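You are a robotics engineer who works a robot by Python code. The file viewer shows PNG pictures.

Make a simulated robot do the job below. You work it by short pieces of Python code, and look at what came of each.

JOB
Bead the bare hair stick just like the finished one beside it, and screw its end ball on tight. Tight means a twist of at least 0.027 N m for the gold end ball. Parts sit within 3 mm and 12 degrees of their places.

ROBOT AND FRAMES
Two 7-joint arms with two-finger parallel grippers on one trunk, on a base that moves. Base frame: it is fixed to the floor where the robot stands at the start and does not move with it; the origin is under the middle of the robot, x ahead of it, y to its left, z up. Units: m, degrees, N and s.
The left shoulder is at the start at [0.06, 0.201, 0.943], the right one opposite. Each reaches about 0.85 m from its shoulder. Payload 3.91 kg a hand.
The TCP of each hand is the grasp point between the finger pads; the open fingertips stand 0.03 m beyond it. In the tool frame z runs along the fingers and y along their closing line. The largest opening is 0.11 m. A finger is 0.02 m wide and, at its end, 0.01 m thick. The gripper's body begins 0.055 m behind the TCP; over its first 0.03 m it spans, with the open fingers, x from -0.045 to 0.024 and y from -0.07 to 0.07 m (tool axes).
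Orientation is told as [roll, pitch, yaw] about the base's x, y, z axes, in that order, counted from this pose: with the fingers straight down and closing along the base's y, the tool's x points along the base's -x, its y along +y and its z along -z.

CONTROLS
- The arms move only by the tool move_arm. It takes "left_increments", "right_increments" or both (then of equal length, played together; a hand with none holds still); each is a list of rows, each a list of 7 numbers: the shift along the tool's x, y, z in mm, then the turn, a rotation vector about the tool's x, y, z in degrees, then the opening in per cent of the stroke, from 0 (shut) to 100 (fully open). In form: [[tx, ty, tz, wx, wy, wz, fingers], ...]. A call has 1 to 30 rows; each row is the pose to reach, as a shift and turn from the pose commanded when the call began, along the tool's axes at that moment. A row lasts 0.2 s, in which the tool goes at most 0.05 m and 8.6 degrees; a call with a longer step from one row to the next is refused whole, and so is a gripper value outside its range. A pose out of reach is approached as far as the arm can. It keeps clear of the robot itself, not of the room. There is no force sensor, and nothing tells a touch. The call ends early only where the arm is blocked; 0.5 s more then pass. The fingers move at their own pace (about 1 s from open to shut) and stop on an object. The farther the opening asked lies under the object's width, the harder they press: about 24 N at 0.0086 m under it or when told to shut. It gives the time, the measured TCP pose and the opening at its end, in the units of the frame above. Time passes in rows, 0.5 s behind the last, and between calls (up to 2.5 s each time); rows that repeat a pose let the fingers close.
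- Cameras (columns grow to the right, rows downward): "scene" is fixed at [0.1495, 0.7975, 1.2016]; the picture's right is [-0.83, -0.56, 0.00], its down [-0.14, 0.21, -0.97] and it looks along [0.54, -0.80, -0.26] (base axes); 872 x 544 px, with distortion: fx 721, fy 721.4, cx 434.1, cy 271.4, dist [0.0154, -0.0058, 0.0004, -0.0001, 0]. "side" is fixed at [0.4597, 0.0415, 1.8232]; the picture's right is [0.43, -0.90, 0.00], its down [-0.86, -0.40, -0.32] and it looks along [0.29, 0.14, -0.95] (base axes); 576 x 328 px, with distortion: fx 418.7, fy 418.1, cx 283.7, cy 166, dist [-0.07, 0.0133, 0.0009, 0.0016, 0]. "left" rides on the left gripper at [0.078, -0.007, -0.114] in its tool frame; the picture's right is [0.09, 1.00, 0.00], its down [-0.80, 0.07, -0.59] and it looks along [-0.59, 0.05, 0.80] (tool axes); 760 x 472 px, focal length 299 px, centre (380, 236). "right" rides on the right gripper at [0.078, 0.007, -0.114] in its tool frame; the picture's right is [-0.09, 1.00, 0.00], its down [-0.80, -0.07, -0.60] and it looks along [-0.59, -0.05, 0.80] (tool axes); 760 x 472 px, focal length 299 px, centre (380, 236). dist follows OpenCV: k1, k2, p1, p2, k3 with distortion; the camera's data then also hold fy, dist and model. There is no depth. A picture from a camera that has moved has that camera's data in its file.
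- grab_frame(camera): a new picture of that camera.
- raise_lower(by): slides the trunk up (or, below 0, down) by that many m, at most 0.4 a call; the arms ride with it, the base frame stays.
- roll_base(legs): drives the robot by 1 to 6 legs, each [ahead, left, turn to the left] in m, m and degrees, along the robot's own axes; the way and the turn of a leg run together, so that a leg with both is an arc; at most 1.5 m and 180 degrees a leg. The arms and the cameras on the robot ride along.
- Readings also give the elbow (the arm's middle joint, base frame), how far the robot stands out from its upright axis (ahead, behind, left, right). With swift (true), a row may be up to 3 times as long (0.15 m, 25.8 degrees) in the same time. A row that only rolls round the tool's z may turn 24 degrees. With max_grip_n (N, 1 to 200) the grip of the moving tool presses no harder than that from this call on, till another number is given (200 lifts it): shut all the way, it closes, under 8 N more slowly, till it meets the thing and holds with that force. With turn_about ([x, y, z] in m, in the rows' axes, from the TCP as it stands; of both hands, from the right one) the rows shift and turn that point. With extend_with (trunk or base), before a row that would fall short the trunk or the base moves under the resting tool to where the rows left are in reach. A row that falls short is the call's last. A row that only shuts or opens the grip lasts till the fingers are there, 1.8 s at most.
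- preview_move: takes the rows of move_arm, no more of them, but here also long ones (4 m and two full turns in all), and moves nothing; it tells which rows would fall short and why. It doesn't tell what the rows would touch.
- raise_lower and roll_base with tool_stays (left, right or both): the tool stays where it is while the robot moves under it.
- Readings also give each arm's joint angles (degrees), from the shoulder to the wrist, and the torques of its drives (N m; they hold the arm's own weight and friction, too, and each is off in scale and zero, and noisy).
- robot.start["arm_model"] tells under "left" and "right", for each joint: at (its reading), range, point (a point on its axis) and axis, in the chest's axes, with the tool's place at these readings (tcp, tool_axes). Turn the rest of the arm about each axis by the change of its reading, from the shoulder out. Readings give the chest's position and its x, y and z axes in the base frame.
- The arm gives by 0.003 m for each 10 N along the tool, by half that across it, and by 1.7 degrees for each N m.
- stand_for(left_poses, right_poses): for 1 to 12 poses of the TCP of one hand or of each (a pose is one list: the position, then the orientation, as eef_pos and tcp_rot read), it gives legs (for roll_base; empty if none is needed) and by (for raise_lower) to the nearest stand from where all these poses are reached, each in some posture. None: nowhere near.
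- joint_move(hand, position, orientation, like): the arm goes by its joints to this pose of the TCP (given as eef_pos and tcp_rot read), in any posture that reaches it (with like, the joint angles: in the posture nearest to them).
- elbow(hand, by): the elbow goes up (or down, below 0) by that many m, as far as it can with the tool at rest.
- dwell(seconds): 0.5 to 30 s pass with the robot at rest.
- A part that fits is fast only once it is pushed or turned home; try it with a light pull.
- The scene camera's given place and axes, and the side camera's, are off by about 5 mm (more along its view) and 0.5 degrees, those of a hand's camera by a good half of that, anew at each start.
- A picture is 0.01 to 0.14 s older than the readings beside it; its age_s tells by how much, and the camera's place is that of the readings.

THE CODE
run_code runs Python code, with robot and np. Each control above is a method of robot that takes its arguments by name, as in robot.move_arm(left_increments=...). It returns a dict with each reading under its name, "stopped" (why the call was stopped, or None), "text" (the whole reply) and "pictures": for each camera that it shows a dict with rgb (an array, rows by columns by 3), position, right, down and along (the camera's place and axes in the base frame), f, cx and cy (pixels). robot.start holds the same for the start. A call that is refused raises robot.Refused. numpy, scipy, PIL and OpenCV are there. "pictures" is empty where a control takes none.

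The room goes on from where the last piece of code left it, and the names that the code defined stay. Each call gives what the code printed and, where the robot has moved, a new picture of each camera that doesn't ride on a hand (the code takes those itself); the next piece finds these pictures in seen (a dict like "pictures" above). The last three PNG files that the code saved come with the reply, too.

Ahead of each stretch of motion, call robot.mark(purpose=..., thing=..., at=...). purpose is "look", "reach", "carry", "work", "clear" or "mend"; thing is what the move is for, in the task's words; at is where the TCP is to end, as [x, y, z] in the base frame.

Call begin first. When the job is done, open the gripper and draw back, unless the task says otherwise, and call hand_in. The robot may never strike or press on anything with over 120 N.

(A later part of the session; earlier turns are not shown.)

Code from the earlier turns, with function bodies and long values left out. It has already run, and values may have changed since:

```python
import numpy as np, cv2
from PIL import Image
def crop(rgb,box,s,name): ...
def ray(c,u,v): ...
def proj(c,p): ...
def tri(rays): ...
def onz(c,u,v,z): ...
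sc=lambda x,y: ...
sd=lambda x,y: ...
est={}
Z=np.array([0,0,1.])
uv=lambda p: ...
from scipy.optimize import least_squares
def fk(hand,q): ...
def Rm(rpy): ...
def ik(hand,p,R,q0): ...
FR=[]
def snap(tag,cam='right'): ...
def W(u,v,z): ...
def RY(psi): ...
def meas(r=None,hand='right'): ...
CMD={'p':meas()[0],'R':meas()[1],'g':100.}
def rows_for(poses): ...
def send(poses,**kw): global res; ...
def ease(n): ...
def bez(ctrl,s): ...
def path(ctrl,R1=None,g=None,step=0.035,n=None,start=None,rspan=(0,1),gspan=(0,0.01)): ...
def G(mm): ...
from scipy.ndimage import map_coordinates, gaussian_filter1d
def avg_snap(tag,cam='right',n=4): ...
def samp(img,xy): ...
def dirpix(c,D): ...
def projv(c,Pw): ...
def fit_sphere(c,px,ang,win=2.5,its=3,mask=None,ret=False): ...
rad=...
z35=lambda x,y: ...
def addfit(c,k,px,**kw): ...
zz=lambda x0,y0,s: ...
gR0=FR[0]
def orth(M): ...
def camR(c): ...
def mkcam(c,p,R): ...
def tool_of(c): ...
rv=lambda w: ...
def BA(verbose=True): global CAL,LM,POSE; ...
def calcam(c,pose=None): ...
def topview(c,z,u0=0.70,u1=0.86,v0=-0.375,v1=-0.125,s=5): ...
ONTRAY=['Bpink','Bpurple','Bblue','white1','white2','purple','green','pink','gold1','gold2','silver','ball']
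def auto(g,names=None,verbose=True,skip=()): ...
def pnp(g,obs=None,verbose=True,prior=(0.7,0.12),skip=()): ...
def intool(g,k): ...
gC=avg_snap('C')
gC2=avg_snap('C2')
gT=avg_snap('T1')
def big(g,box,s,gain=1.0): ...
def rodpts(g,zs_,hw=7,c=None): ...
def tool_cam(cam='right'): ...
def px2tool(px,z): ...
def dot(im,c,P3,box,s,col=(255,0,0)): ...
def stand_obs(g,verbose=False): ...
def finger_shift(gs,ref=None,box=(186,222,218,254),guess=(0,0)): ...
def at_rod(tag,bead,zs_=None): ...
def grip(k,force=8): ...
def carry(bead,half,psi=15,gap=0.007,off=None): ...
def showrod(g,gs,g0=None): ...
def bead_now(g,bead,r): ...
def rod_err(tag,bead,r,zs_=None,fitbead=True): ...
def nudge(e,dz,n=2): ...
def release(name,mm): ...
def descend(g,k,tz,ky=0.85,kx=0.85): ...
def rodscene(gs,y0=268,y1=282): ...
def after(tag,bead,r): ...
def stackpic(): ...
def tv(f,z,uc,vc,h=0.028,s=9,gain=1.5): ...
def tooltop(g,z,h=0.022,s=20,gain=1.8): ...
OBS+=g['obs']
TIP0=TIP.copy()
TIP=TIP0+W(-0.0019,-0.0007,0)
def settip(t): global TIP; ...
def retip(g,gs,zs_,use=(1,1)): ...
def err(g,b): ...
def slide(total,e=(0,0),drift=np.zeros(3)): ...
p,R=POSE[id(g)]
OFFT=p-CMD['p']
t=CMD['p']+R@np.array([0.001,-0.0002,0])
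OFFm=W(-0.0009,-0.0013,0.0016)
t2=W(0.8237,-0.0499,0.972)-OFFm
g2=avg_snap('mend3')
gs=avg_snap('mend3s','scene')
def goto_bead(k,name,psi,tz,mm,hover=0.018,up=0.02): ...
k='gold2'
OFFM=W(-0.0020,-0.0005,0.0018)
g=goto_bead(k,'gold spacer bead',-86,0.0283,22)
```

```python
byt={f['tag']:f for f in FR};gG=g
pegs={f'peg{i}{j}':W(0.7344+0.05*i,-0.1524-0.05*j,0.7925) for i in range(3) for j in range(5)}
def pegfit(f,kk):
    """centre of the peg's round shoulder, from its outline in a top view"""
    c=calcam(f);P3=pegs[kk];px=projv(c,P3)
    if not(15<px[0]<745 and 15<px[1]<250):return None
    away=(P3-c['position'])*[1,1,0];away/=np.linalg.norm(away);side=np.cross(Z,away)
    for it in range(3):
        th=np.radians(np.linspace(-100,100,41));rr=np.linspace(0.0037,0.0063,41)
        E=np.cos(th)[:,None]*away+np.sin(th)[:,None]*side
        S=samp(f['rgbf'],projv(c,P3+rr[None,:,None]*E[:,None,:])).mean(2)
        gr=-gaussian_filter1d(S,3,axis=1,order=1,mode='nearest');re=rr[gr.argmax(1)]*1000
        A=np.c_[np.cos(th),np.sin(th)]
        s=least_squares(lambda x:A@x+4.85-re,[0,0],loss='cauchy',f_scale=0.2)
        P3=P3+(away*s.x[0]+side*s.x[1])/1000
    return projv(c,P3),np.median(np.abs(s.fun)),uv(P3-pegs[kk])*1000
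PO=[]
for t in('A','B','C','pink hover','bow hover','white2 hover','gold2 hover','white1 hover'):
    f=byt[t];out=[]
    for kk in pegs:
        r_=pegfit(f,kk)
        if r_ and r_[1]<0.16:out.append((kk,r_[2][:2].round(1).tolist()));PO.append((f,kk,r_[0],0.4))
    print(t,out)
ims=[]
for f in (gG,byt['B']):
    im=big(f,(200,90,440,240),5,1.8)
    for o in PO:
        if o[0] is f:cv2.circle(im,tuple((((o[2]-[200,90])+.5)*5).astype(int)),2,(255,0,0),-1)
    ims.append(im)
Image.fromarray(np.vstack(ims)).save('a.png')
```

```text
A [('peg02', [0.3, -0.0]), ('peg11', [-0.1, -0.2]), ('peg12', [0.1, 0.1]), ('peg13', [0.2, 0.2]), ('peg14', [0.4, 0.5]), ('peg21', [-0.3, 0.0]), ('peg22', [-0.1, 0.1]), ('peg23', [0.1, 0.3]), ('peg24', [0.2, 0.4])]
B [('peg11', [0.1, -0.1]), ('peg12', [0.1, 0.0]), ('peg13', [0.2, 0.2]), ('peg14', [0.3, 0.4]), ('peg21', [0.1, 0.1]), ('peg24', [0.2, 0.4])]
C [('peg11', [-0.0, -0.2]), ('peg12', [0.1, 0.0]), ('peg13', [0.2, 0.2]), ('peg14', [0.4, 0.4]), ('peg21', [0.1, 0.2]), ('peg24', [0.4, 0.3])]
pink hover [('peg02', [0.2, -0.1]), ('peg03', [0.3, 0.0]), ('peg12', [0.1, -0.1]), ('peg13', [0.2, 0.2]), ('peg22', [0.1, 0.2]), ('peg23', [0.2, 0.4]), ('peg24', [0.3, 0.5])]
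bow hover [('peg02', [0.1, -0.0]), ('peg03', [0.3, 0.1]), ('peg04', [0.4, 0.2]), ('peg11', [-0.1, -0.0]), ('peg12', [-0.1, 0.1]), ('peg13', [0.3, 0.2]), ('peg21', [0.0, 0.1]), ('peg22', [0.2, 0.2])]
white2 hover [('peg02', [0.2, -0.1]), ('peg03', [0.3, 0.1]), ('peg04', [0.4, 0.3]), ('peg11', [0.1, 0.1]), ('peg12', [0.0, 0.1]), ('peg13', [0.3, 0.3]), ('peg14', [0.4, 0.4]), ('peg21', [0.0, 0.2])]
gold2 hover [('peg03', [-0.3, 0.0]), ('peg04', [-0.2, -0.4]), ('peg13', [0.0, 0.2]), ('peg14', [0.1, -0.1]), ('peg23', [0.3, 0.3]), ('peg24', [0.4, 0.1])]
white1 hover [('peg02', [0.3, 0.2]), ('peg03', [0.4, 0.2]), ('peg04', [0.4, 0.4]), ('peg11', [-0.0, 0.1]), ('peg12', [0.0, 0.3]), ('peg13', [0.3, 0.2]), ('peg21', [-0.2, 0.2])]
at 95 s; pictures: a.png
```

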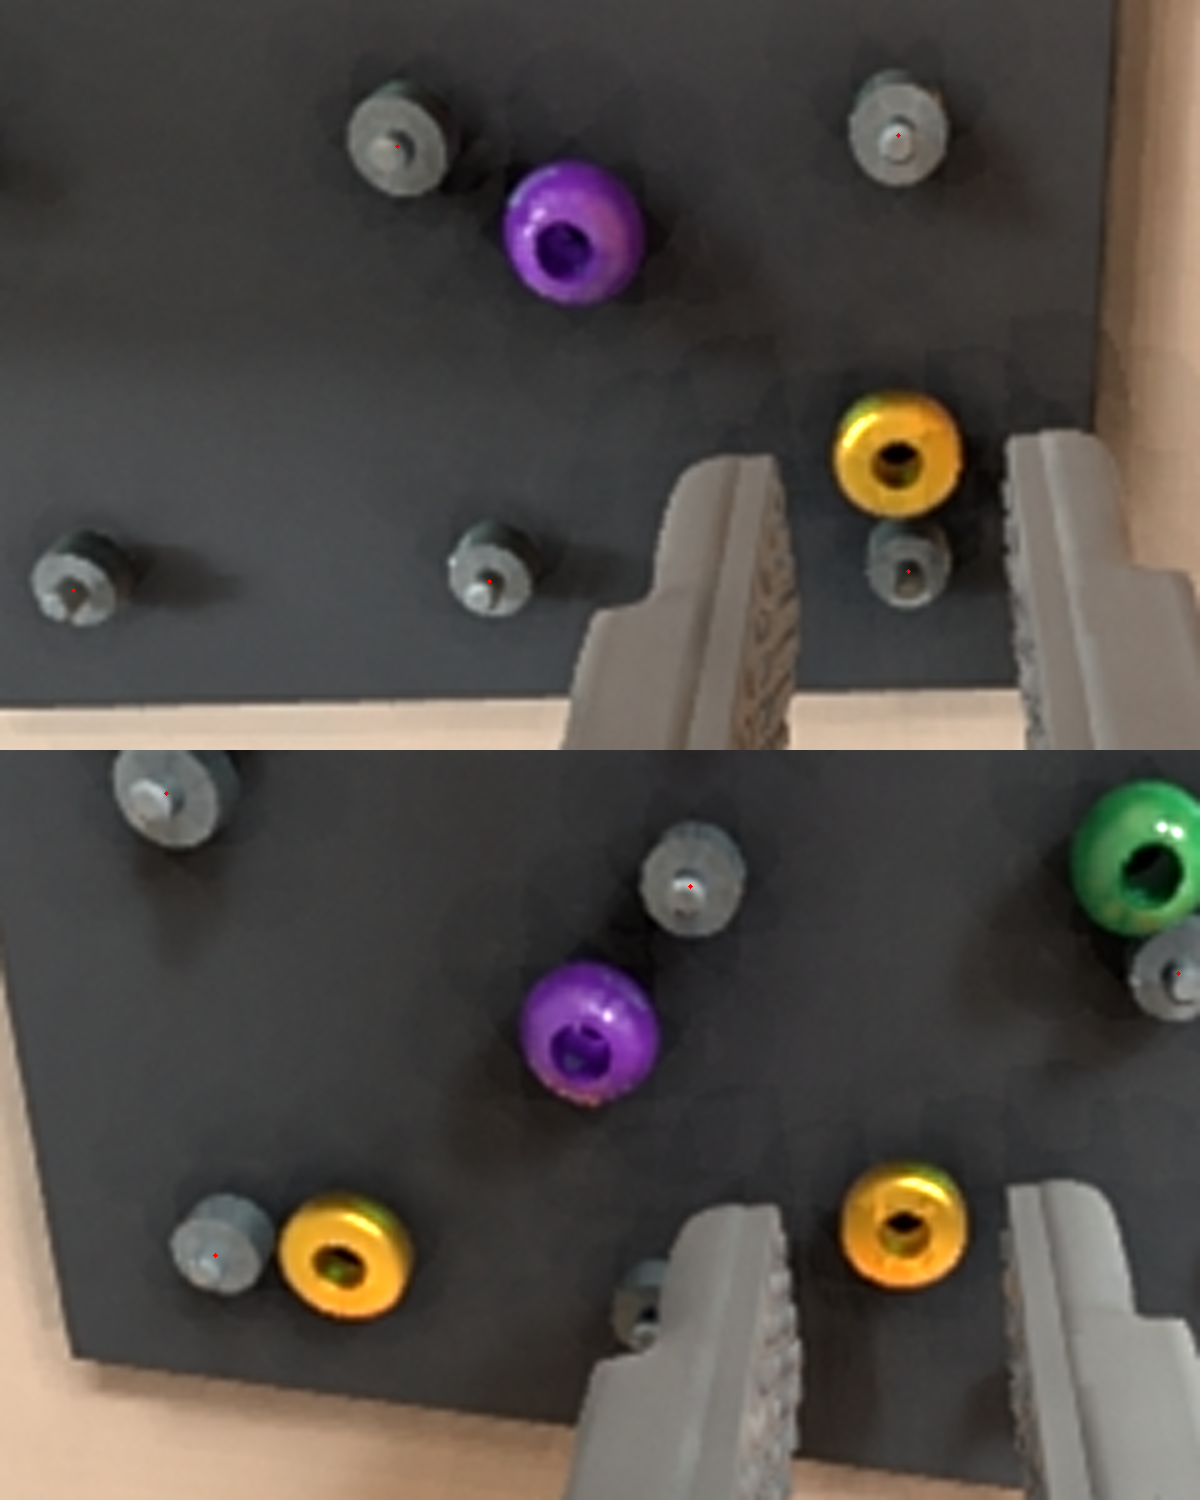

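```python
import time
for kk in pegs:est[kk]=pegs[kk].copy()
keep=dict(tip=est['tip'].copy(),collar=est['collar'].copy());CAL_old=CAL;POSE_old=dict(POSE);est_old=dict(est)
OBS[:]=[o for o in OBS if not(o[1]=='gold2' and o[0] is gR0)]
OBS+=[(f,kk,px,0.25) for f,kk,px,s in PO]
z5=zz(200,90,5)
OBS+=[o for o in gG['obs'] if o[1]=='purple']+[(gG,'gold2',z5(898,455),.3),(byt['B'],'gold2',z5(345,1256-750),.3)]
t0=time.time();BA();print(time.time()-t0)
print(intool(gG,'gold2'),uv(POSE[id(gG)][0]))
print('tip',uv(est['tip']),'old',uv(TIP0),'ref ball shift',uv(est['ref ball']-est_old['ref ball'])*1000,'gold1 in C',intool(gC,'gold1'),intool(gC2,'gold1'))
```

```text
scene [ 0.47 -4.34 -7.46 -0.49 -0.25 -0.09] [2.37 1.8  1.75 0.11 0.12 0.16]
side [ 2.35 -0.42  0.81  0.1  -0.02  0.33] [3.78 4.13 2.73 0.22 0.21 0.18]
left [-1.02  0.29 -2.35 -0.18 -0.04  0.17] [1.66 1.23 1.7  0.18 0.14 0.15]
right [-0.09 -0.29  1.76  0.12  0.18 -0.07] [0.29 0.26 0.4  0.08 0.09 0.09]
A [ 0.77  0.08 -1.37  0.01 -0.05  0.02]
R0 [-0.01  0.17  0.24  0.03  0.01 -0.05]
L0 [ 0.03  0.03  0.08  0.01 -0.01 -0.02]
B [-0.65  0.62 -0.19  0.    0.05 -0.03]
C [-0.6  -0.73  0.12 -0.02  0.06 -0.03]
C2 [ 0.56  1.4  -0.53  0.   -0.02 -0.04]
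T1 [-0.26  0.2  -0.28  0.03 -0.03  0.05]
Bp hover [ 0.85  0.09  0.87 -0.08 -0.07  0.1 ]
white1 hover [-0.8  -0.37  0.14  0.09  0.    0.01]
pink hover [-0.73  0.34  0.25 -0.   -0.02  0.01]
bow hover [ 0.52 -0.46 -0.28 -0.04 -0.01 -0.02]
white2 hover [ 0.41 -0.04  0.2  -0.02 -0.01 -0.01]
gold2 hover [-0.1  -1.57  0.3   0.01 -0.01  0.01]
Bblue [ 0.7348 -0.202   0.8008] [0.29 0.26 0.44]
Bpink [ 0.7846 -0.1519  0.8007] [0.33 0.29 0.44]
Bpurple [ 0.7346 -0.152   0.8005] [0.33 0.31 0.47]
ball [ 0.8346 -0.1517  0.8048] [0.35 0.34 0.48]
collar [ 0.8243 -0.0491  0.8873] [0.49 0.37 0.65]
gold1 [ 0.8196 -0.2741  0.7879] [0.34 0.3  0.58]
gold2 [ 0.8344 -0.3378  0.7887] [0.41 0.33 0.66]
green [ 0.7748 -0.2584  0.7918] [0.27 0.25 0.45]
mat_bl [ 0.8564 -0.1292  0.7838] [0.59 0.6  0.94]
mat_br [ 0.8572 -0.3732  0.7841] [0.9  0.54 1.21]
mat_fl [ 0.7132 -0.1297  0.7835] [0.45 0.49 0.74]
mat_fr [ 0.7138 -0.3724  0.7844] [1.05 1.04 1.3 ]
peg02 [ 0.735  -0.2519  0.7913] [0.27 0.26 0.46]
peg03 [ 0.7351 -0.3019  0.7914] [0.28 0.26 0.49]
peg04 [ 0.7353 -0.3518  0.7914] [0.32 0.31 0.53]
peg11 [ 0.7848 -0.2019  0.7915] [0.29 0.27 0.45]
peg12 [ 0.7849 -0.2518  0.7913] [0.27 0.25 0.46]
peg13 [ 0.7851 -0.3017  0.7915] [0.28 0.26 0.47]
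peg14 [ 0.7852 -0.3516  0.7915] [0.33 0.3  0.53]
peg21 [ 0.8347 -0.2017  0.7916] [0.32 0.31 0.47]
peg22 [ 0.8347 -0.2518  0.7918] [0.4  0.38 0.67]
peg23 [ 0.8349 -0.3016  0.7916] [0.33 0.3  0.56]
peg24 [ 0.8351 -0.3514  0.7916] [0.39 0.32 0.55]
pink [ 0.7375 -0.2364  0.7917] [0.27 0.25 0.45]
purple [ 0.8014 -0.3106  0.7921] [0.3  0.27 0.48]
ref ball [0.8239 0.0349 1.0125] [0.54 0.5  0.59]
ref pink [0.8238 0.0347 0.9776] [0.52 0.45 0.58]
silver [ 0.812  -0.2266  0.7883] [0.32 0.32 0.55]
tip [ 0.8234 -0.0489  1.0051] [0.73 0.52 0.65]
white1 [ 0.8215 -0.1939  0.7919] [0.31 0.29 0.45]
white2 [ 0.7673 -0.3492  0.7917] [0.32 0.29 0.52]
rms 0.5200948024072544
  out R0 [-0.01   -0.0555  0.03  ] [1.5 2.5]
27.96433663368225
[ 1.300e+00 -1.000e-02  4.551e+01] [ 0.8343 -0.3392  0.8342]
tip [ 0.8234 -0.0489  1.0051] old [ 0.8236 -0.0496  1.0054] ref ball shift [ 0.3  0.2 -0.2] gold1 in C [-0.57 -0.71 28.51] [-0.24 -0.7  29.22]
at 95 s; pictures: none, as the robot has not moved
```

```python
for kk in pegs:
    if kk in LM:pegs[kk]=LM[kk].copy()
    else:pegs[kk]=pegs[kk]+W(0.0003,0.0005,-0.001);est[kk]=pegs[kk].copy()
est['gold2'][2]=0.7883
dT=TIP-TIP0;TIP0=W(0.8239,-0.0492,1.0051)
COL0=W(0.8241,-0.0493,0.8873)
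def settip(t):
    global TIP
    TIP=t.copy();est['tip']=t.copy();est['collar']=COL0+(t-TIP0)*0.43*np.array([1,1,0])
settip(TIP0)
def peg_obs(g,skip=('peg00','peg01','peg10','peg20')):
    out=[]
    for kk in pegs:
        if kk in skip:continue
        r_=pegfit(g,kk)
        if r_ and r_[1]<0.14 and np.abs(r_[2][:2]).max()<2.5:
            q=POSE.get(id(g),tool_of(g));tq=q[1].T@(pegs[kk]-q[0])
            px=r_[0]
            if px[1]>168 and abs(px[0]-380)<(g['res']['right_finger_gap']*1000+50) and abs(px[0]-380)>g['res']['right_finger_gap']*1000-12:continue
            out.append((g,kk,px,0.25))
    return out
def pnp2(g,skip=(),stand=False):
    for it in range(2):
        ob=[o for o in auto(g,verbose=False,skip=skip) if o[1] not in('silver','gold2')]+peg_obs(g)
        if stand:ob+=auto(g,names=['ref ball','ref pink'],verbose=False)
        pnp(g,obs=ob,verbose=it==1,prior=(0.9,0.12))
for t,zb0,px in (('T3',28.5+.45,None),('T4',28.5+.45,None),('Bp T2',24.2,None),('w1 T2',25.7,None),('p T1',25.3,None)):
    f=byt[t];POSE.pop(id(f),None);pnp2(f,stand=True)
    q,a,e=fit_sphere(f,projv(tool_cam(),np.array([0,0,zb0])/1000),(9.8 if t[:2]=='Bp' else 6.8)/158);b=px2tool(q,zb0/1000)
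    print(t,b.round(2));err(f,b);print('   rod',np.round([x[2] for x in rodpts(f,np.arange(0.96,0.99,0.01))],2),rodscene(byt[t+'s'],261,267),rodscene(byt[t+'s'],267,273))
settip(TIP0+dT)
def descend(g,k,tz,ky=0.85,kx=0.85):
    p,R=POSE[id(g)];b=intool(g,k)
    d=R@np.array([b[0]*kx,(b[1]+0.4)*ky,0])/1000;dz=(b[2]-tz*1000)/1000
    send([(CMD['p']+d*a-Z*dz*s,CMD['R'],CMD['g']) for a,s in((0.8,0.35),(1,0.75),(1,1))])
    g=avg_snap(k+' down');pnp2(g);print(k,'in tool',intool(g,k))
    Image.fromarray(big(g,(310,140,450,250),7,1.3)).save('b.png')
    return g
g=descend(gG,k,0.0283)
```

```text
pnp T3 ['Bpink', 'green', 'ball', 'peg11', 'peg12', 'peg22', 'peg23', 'peg24', 'ref ball', 'ref pink'] corr [ 0.45 -0.66  0.57 -0.08 -0.07  0.03] rms 0.41 uvz [ 0.8231 -0.0492  1.0384]
T3 [-0.51 -0.36 28.95]
=> rod minus bead [-0.32  0.23] centre above tip 4.3
   rod [0.23 0.2  0.23 0.06] (np.float64(-0.06), np.float64(3.38)) (np.float64(-0.25), np.float64(6.25))
pnp T4 ['Bpink', 'ball', 'peg11', 'peg12', 'peg21', 'peg22', 'peg23', 'ref ball', 'ref pink'] corr [-0.14  0.35  1.02 -0.07 -0.09 -0.04] rms 0.42 uvz [ 0.8235 -0.0492  1.0299]
T4 [-0.43 -0.34 28.95]
=> rod minus bead [0.04 0.3 ] centre above tip -4.2
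   rod [ 0.27  0.29  0.2  -2.06] (np.float64(1.0), np.float64(8.0)) (np.float64(-0.25), np.float64(3.5))
pnp Bp T2 ['Bpink', 'ball', 'peg11', 'peg22', 'peg24', 'ref ball', 'ref pink'] corr [ 0.29  0.13  0.14  0.   -0.04 -0.05] rms 0.3 uvz [ 0.8237 -0.0491  1.0413]
Bp T2 [-0.14 -0.21 24.2 ]
=> rod minus bead [0.02 0.1 ] centre above tip 12.0
   rod [0.01 0.08 0.15 0.06] (np.float64(-0.19), np.float64(3.62)) (np.float64(0.06), np.float64(3.88))
pnp w1 T2 ['Bpink', 'ball', 'peg11', 'peg12', 'peg22', 'peg23', 'ref ball', 'ref pink'] corr [ 0.02  0.33  0.31 -0.   -0.04  0.01] rms 0.36 uvz [ 0.8241 -0.049   1.0399]
w1 T2 [ 0.41 -0.24 25.7 ]
=> rod minus bead [-0.19  0.07] centre above tip 9.1
   rod [ 0.02 -0.05 -0.05 -0.04] (np.float64(-0.31), np.float64(3.38)) (np.float64(-0.19), np.float64(3.38))
pnp p T1 ['Bpink', 'purple', 'ball', 'peg11', 'peg22', 'peg23', 'ref ball', 'ref pink'] corr [0.79 0.6  0.51 0.02 0.01 0.02] rms 0.5 uvz [ 0.8232 -0.0489  1.0416]
p T1 [-0.38 -0.24 25.3 ]
=> rod minus bead [-0.22 -0.28] centre above tip 11.2
   rod [0.24 0.19 0.23 0.11] (np.float64(-0.12), np.float64(3.25)) (np.float64(0.12), np.float64(3.75))
t 96.3 stopped None uvz [ 0.8354 -0.3371  0.816 ] err mm [-1.5 -0.   0.2] rot [0.2, 0.2, -59.8] gap 0.0228 q [6.8, 38.5, -10.8, 78.4, -14.7, 58.9, 77.9]
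pnp gold2 down ['purple', 'peg03', 'peg04', 'peg13', 'peg14', 'peg23', 'peg24'] corr [-0.55 -0.49 -0.09  0.01 -0.02 -0.02] rms 0.3 uvz [ 0.8352 -0.3375  0.8164]
gold2 in tool [-0.27 -0.96 28.07]
at 96 s; pictures: scene, side, b.png
```

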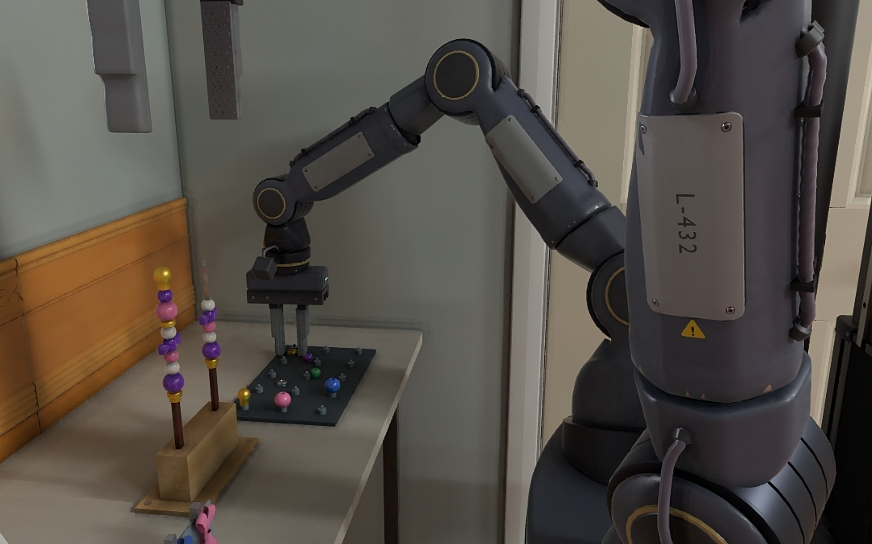

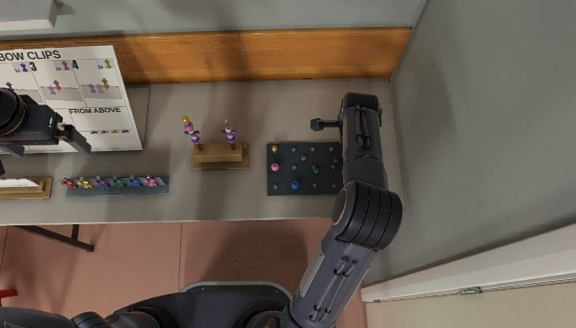

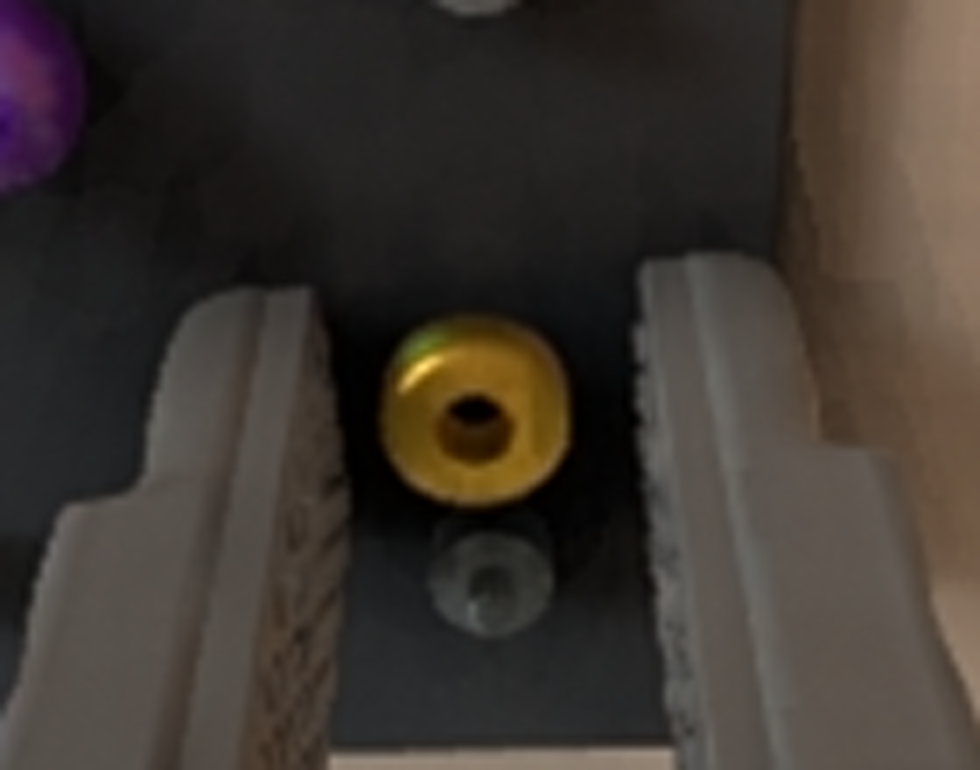

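```python
def grip(k,force=8):
    send([(CMD['p'],CMD['R'],0.)],max_grip_n=force)
    g=avg_snap(k+' held');pnp2(g,skip=(k,));b=intool(g,k)
    q,a,e=fit_sphere(g,projv(tool_cam(),np.array([b[0],-0.3,b[2]])/1000),rad[k]/160)
    b2=px2tool(q,b[2]/1000);print('held',b,'by picture',b2.round(2),'e',round(e,2))
    if k in ONTRAY:ONTRAY.remove(k)
    return g,b2
def retip(g,gs,zs_,use=(1,1)):
    o=rodpts(g,zs_);p,R=POSE[id(g)]
    a=-np.median([(x[2]-0.1)*np.linalg.norm(np.r_[TIP[:2],x[0]]-calcam(g)['position'])/298.7*0.99 for x in o]) if o else 0
    s1=rodscene(gs,261,267);s2=rodscene(gs,267,273)
    s=((s1[0]*use[0]+s2[0]*use[1])/sum(use)+0.15)*0.00106
    c=calcam(gs);v=TIP-c['position'];n=np.array([v[1],-v[0]]);n/=np.linalg.norm(n)
    if n@c['right'][:2]<0:n=-n
    d=np.linalg.solve(np.array([R[:2,1],n]),[a*1.05,s])
    settip(TIP+np.r_[d,0]);print('rod px',[round(float(x[2]),2) for x in o],np.round(s1,2),np.round(s2,2),'tip from first',uv(TIP-TIP0)*1000)
def look_rod(tag,bead,r,zs_,use=(1,1)):
    g=avg_snap(tag);gs=avg_snap(tag+'s','scene');pnp2(g,stand=True)
    p,R=POSE[id(g)];cS=calcam(gs);p1,R1=POSE[id(gT)];tp=np.array([0,0.014,0.02])
    pred=projv(cS,p+R@tp)-projv(cS,p1+R1@tp);s,cc=finger_shift(gs,guess=pred);print('scene finger shift minus predicted, px',(s-pred).round(2),round(cc,3))
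    retip(g,gs,zs_,use);retip(g,gs,zs_,use)
    b=bead_now(g,bead,r);e=err(g,(b+bead)/2)
    return g,gs,e
g0,bead=grip(k)
robot.mark(purpose='carry',thing='gold spacer bead',at=(np.r_[TIP[:2],0.994]).tolist())
OFFT=W(-0.0012,-0.0007,0.0007)
carry(bead,3.0,gap=0.005)
zs3_=np.arange(0.982,0.997,0.003)
g,gs,e=look_rod('g2 T1',bead,6.8,zs3_);showrod(g,gs,g0)
```

```text
t 97.7 stopped None uvz [ 0.8358 -0.3371  0.8165] err mm [-1.2  0.   0.7] rot [0.0, 0.1, -59.9] gap 0.0137 q [6.8, 38.6, -10.8, 78.1, -14.6, 59.2, 77.9]
pnp gold2 held ['purple', 'peg03', 'peg04', 'peg13', 'peg14', 'peg23', 'peg24'] corr [-0.17 -1.22 -0.02  0.07 -0.04  0.02] rms 0.42 uvz [ 0.8353 -0.3375  0.8167]
held [-0.31 -0.98 28.37] by picture [-0.67 -0.32 28.37] e 0.28
t 103.0 stopped None uvz [ 0.8223 -0.0507  1.0414] err mm [-1.7 -0.   0.6] rot [0.2, 0.3, 40.9] gap 0.0137 q [-19.7, 37.7, 13.5, 58.2, -25.2, 95.5, 16.1]
pnp g2 T1 ['Bpink', 'green', 'ball', 'peg11', 'peg21', 'peg23', 'ref ball', 'ref pink'] corr [ 1.01  0.28  1.27 -0.05 -0.08  0.04] rms 0.38 uvz [ 0.8231 -0.0513  1.0421]
scene finger shift minus predicted, px [0.03 0.11] 0.926
rod px [-0.94, -0.78, -0.58, -0.54, -1.91, -2.03] [-0.31  3.62] [-0.69  3.88] tip from first [-0.3 -1.7  0. ]
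rod px [0.01, 0.21, 0.41, 0.48, -0.87, -0.96] [0.06 3.62] [-0.31  3.88] tip from first [-0.3 -1.7  0. ]
bead now [-0.5  -0.26 28.37] r 6.72 0.39
=> rod minus bead [-0.12  0.56] centre above tip 8.6
at 103 s; pictures: scene, side, a.png
```

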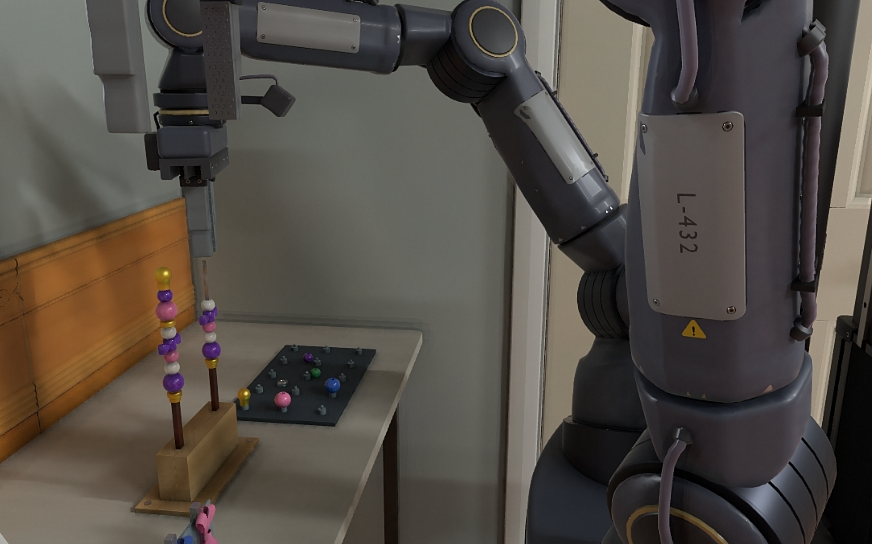

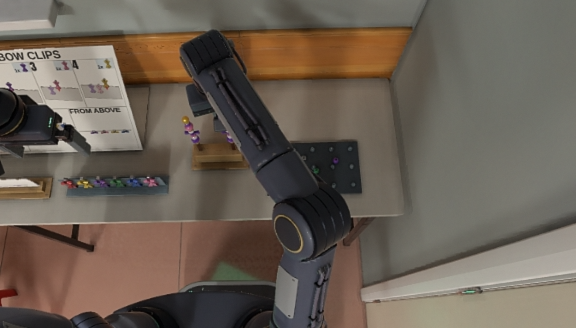

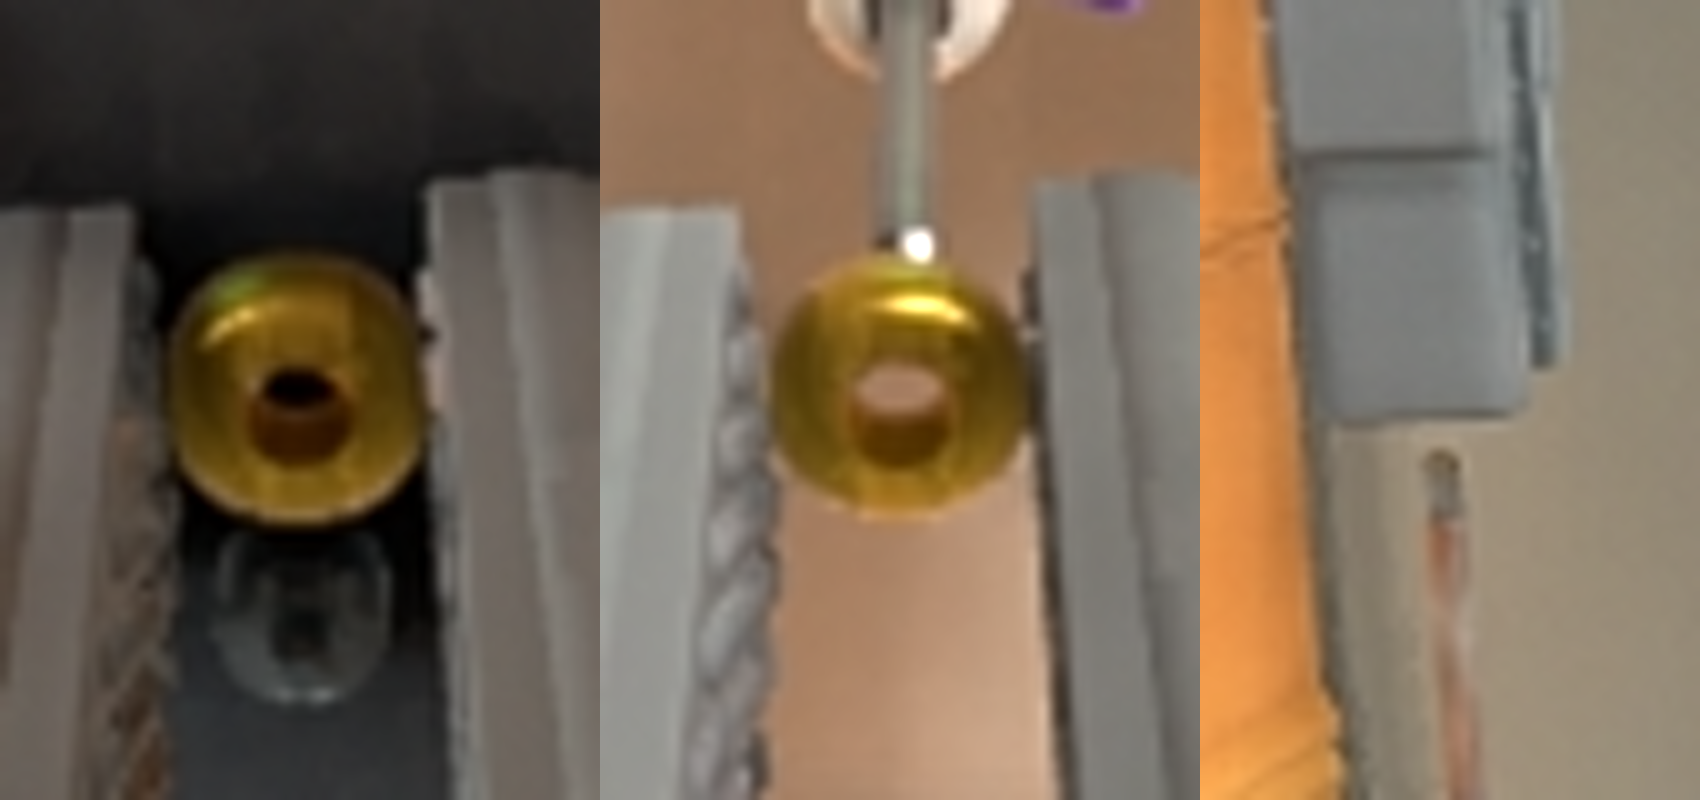

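```python
zb_=POSE[id(g)][0][2]-bead[2]/1000
slide((zb_-0.9665)*1000,(-0.12,0.42),W(0.0001,0.0005,0))
g,gs=after('g2 T3',bead,6.8);pnp2(g,stand=True)
```

```text
t 104.9 stopped None uvz [ 0.8216 -0.0499  0.992 ] err mm [-2.5 -0.2 -1.6] rot [0.3, 0.3, 40.9] gap 0.0137 q [-16.9, 38.0, 14.6, 66.5, -26.1, 87.3, 18.1]
bead now [-0.43 -0.15 28.37] r 6.79 0.31
pnp g2 T3 ['Bpink', 'green', 'ball', 'peg11', 'peg21', 'peg22', 'peg23', 'peg24', 'ref pink'] corr [ 1.24  0.66  0.39 -0.12 -0.12  0.03] rms 0.52 uvz [ 0.8227 -0.0506  0.9929]
at 105 s; pictures: scene, side, a.png
```

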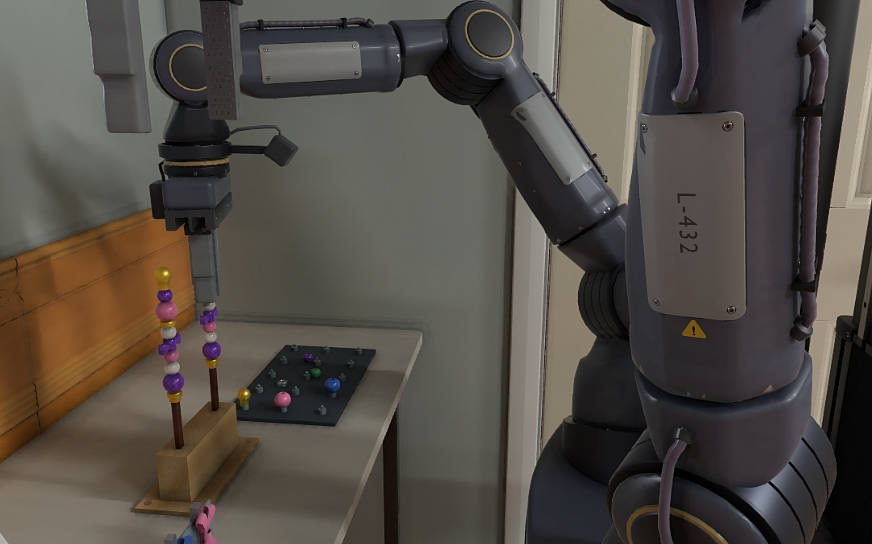

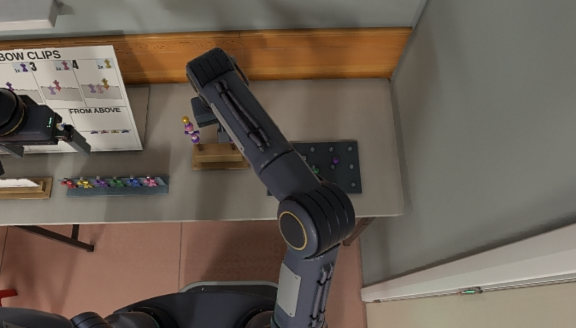

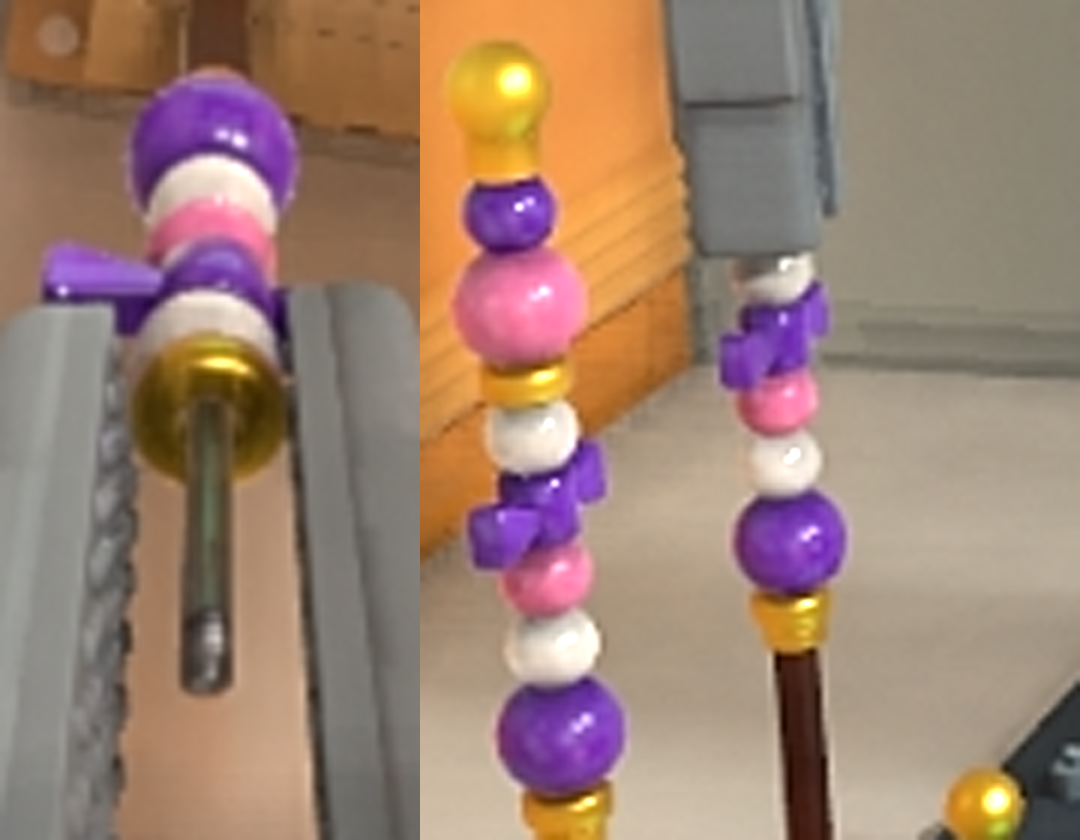

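```python
release('gold spacer bead',32)
k='Bpink'
OFFM=W(-0.0017,-0.0010,0.0010)
g=goto_bead(k,'big pink bead',20,0.024,32,hover=0.021)
pnp2(g);print(intool(g,k))
stackpic()
Image.fromarray(big(g,(260,100,500,280),4,1.4)).save('b.png')
```

```text
t 105.6 stopped None uvz [ 0.8217 -0.05    0.9922] err mm [-2.4 -0.2 -1.4] rot [0.2, 0.4, 41.5] gap 0.0319 q [-16.9, 38.1, 14.7, 66.4, -26.2, 87.4, 17.6]
[[-7.0, -1.0, -5.0], [-27.0, -1.0, 8.0], [-44.0, 5.0, 15.0], [-58.0, 29.0, 13.0], [-63.0, 54.0, -6.0]]
t 108.2 stopped None uvz [ 0.7815 -0.152   0.8453] err mm [-4.8 -1.2  0.6] rot [-0.1, 0.0, 46.1] gap 0.0319 q [-2.4, 32.9, 9.4, 96.1, -29.5, 58.7, 7.5]
pnp Bpink hover ['Bpink', 'Bblue', 'purple', 'green'] corr [-0.1   0.12  0.26 -0.02 -0.01  0.05] rms 0.15 uvz [ 0.7821 -0.1523  0.8456]
Bpink in tool [-2.52 -0.36 44.92]
pnp Bpink hover ['Bpink', 'Bblue', 'purple', 'green', 'peg02', 'peg11', 'peg12', 'peg13', 'peg22', 'peg24'] corr [-0.08  0.14  0.22  0.01 -0.04  0.03] rms 0.39 uvz [ 0.7821 -0.1523  0.8455]
[-2.45 -0.36 44.88]
rod (np.float64(-1.0), np.float64(4.5)) (np.float64(-0.94), np.float64(3.88))
at 108 s; pictures: scene, side, a.png, b.png
```

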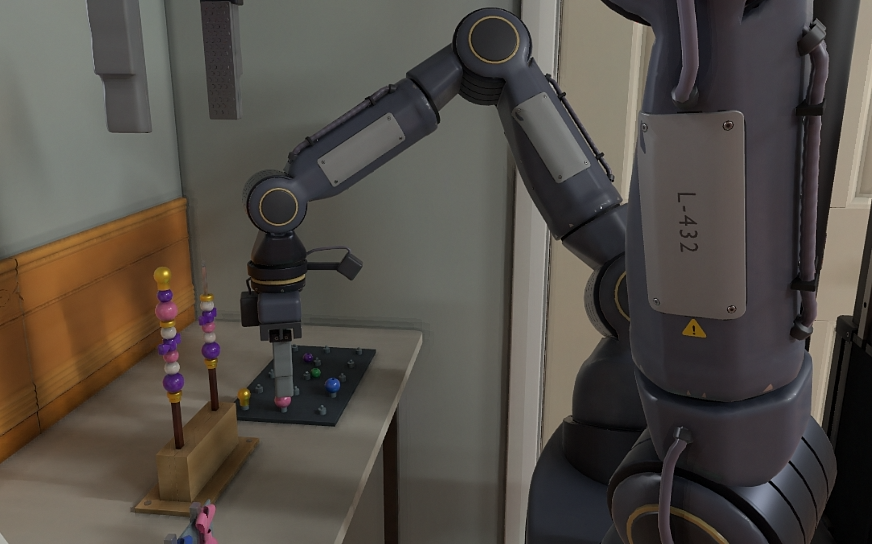

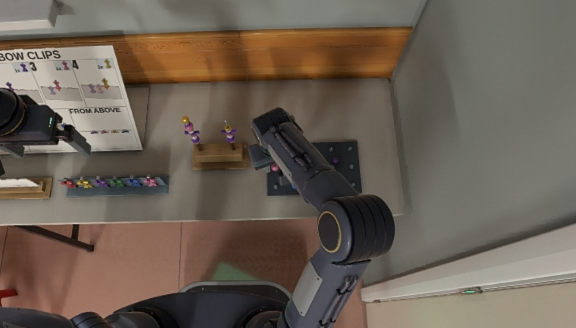

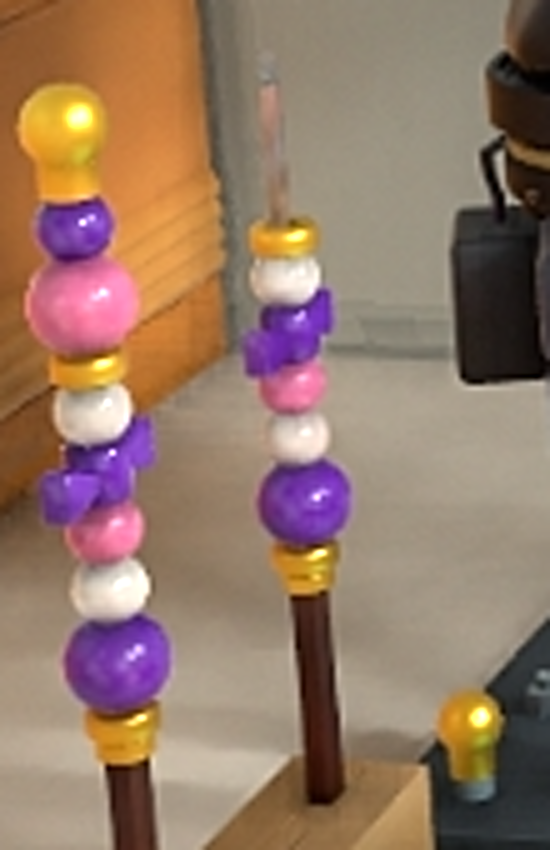

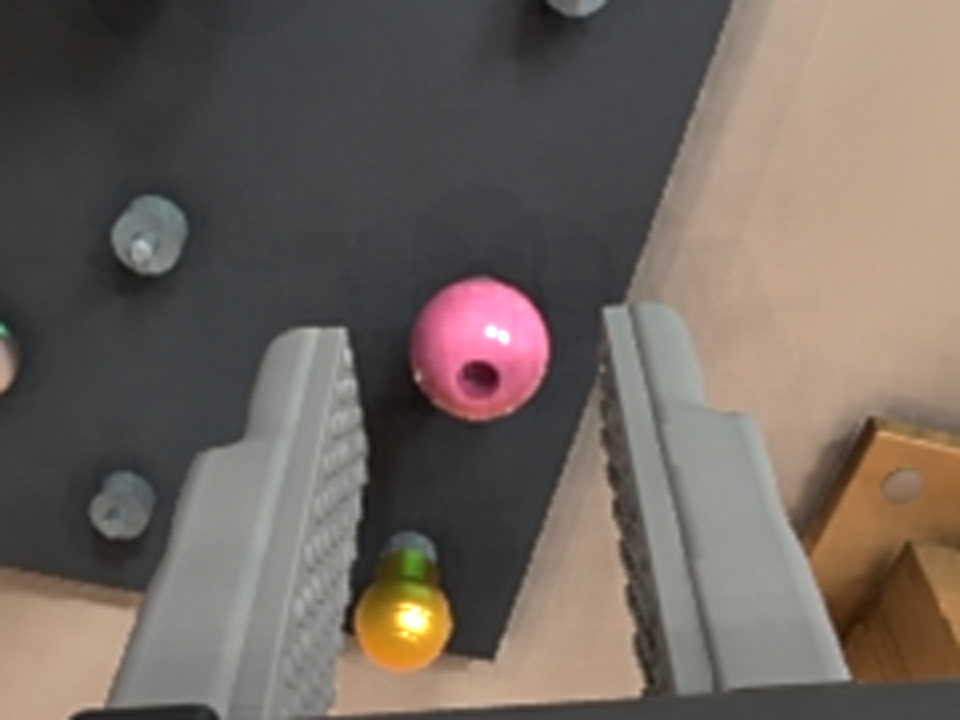

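```python
g=descend(g,k,0.024)
b=intool(g,k)
assert abs(b[0])<1.5 and abs(b[1]+.3)<1.0 and 22.5<b[2]<26
g0,bead=grip(k)
settip(TIP0+W(0.0003,-0.001,0))
robot.mark(purpose='carry',thing='big pink bead',at=(np.r_[TIP[:2],1.002]).tolist())
OFFT=W(-0.0014,-0.0009,0.0007)
carry(bead,9.6,gap=0.0045)
zs3_=np.arange(0.982,0.993,0.002)
g,gs,e=look_rod('Bpk T1',bead,9.8,zs3_);showrod(g,gs,g0)
Image.fromarray(np.hstack([tv(g,0.9485,0.8238,-0.05,gain=1.2),tv(g,0.9485,0.8238,0.0347,gain=1.2)])).save('c.png')
```

```text
t 109.2 stopped None uvz [ 0.7847 -0.151   0.825 ] err mm [-3.6 -0.9  1.2] rot [-0.1, 0.0, 46.1] gap 0.0319 q [-2.2, 35.3, 8.6, 96.4, -30.4, 55.9, 8.1]
pnp Bpink down ['Bpink', 'Bblue', 'purple', 'green', 'peg02', 'peg11', 'peg12', 'peg13', 'peg22', 'peg23'] corr [-0.24  0.18 -0.19  0.   -0.07  0.08] rms 0.53 uvz [ 0.7851 -0.151   0.8251]
Bpink in tool [ 0.78 -0.61 24.42]
t 110.9 stopped None uvz [ 0.785  -0.1513  0.825 ] err mm [-3.3 -1.2  1.2] rot [0.0, 0.2, 46.1] gap 0.0186 q [-2.1, 35.5, 8.6, 96.1, -30.3, 56.2, 7.9]
pnp Bpink held ['Bblue', 'purple', 'green', 'peg02', 'peg11', 'peg12', 'peg13', 'peg21', 'peg22', 'peg23'] corr [ 0.23  0.89  0.11 -0.02 -0.06  0.11] rms 0.48 uvz [ 0.7855 -0.1514  0.8251]
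held [ 0.95 -0.11 24.39] by picture [ 1.05 -0.12 24.39] e 0.26
t 114.4 stopped None uvz [ 0.8248 -0.0497  1.0429] err mm [-1.8 -0.8  0. ] rot [-0.3, 0.2, 41.2] gap 0.0186 q [-19.9, 38.3, 13.8, 57.1, -25.8, 96.1, 16.2]
pnp Bpk T1 ['green', 'ball', 'peg11', 'peg12', 'peg21', 'peg22', 'peg23', 'ref ball', 'ref pink'] corr [-0.3   0.5   0.56  0.01  0.03 -0.08] rms 0.32 uvz [ 0.8246 -0.0496  1.0438]
scene finger shift minus predicted, px [-1.81  0.53] 0.615
rod px [-0.38, -0.35, -0.18, -0.2, -0.22, 1.33] [0.  3.5] [-0.12  5.5 ] tip from first [ 0.1 -0.8  0. ]
rod px [-0.23, -0.11, 0.08, 0.09, 0.05, 1.35] [-0.12  3.5 ] [-0.12  5.5 ] tip from first [ 0.1 -0.8  0. ]
bead now [ 1.49 -0.15 24.39] r 9.85 0.15
=> rod minus bead [-0.72 -0.03] centre above tip 14.3
at 114 s; pictures: scene, side, b.png, a.png, c.png
```

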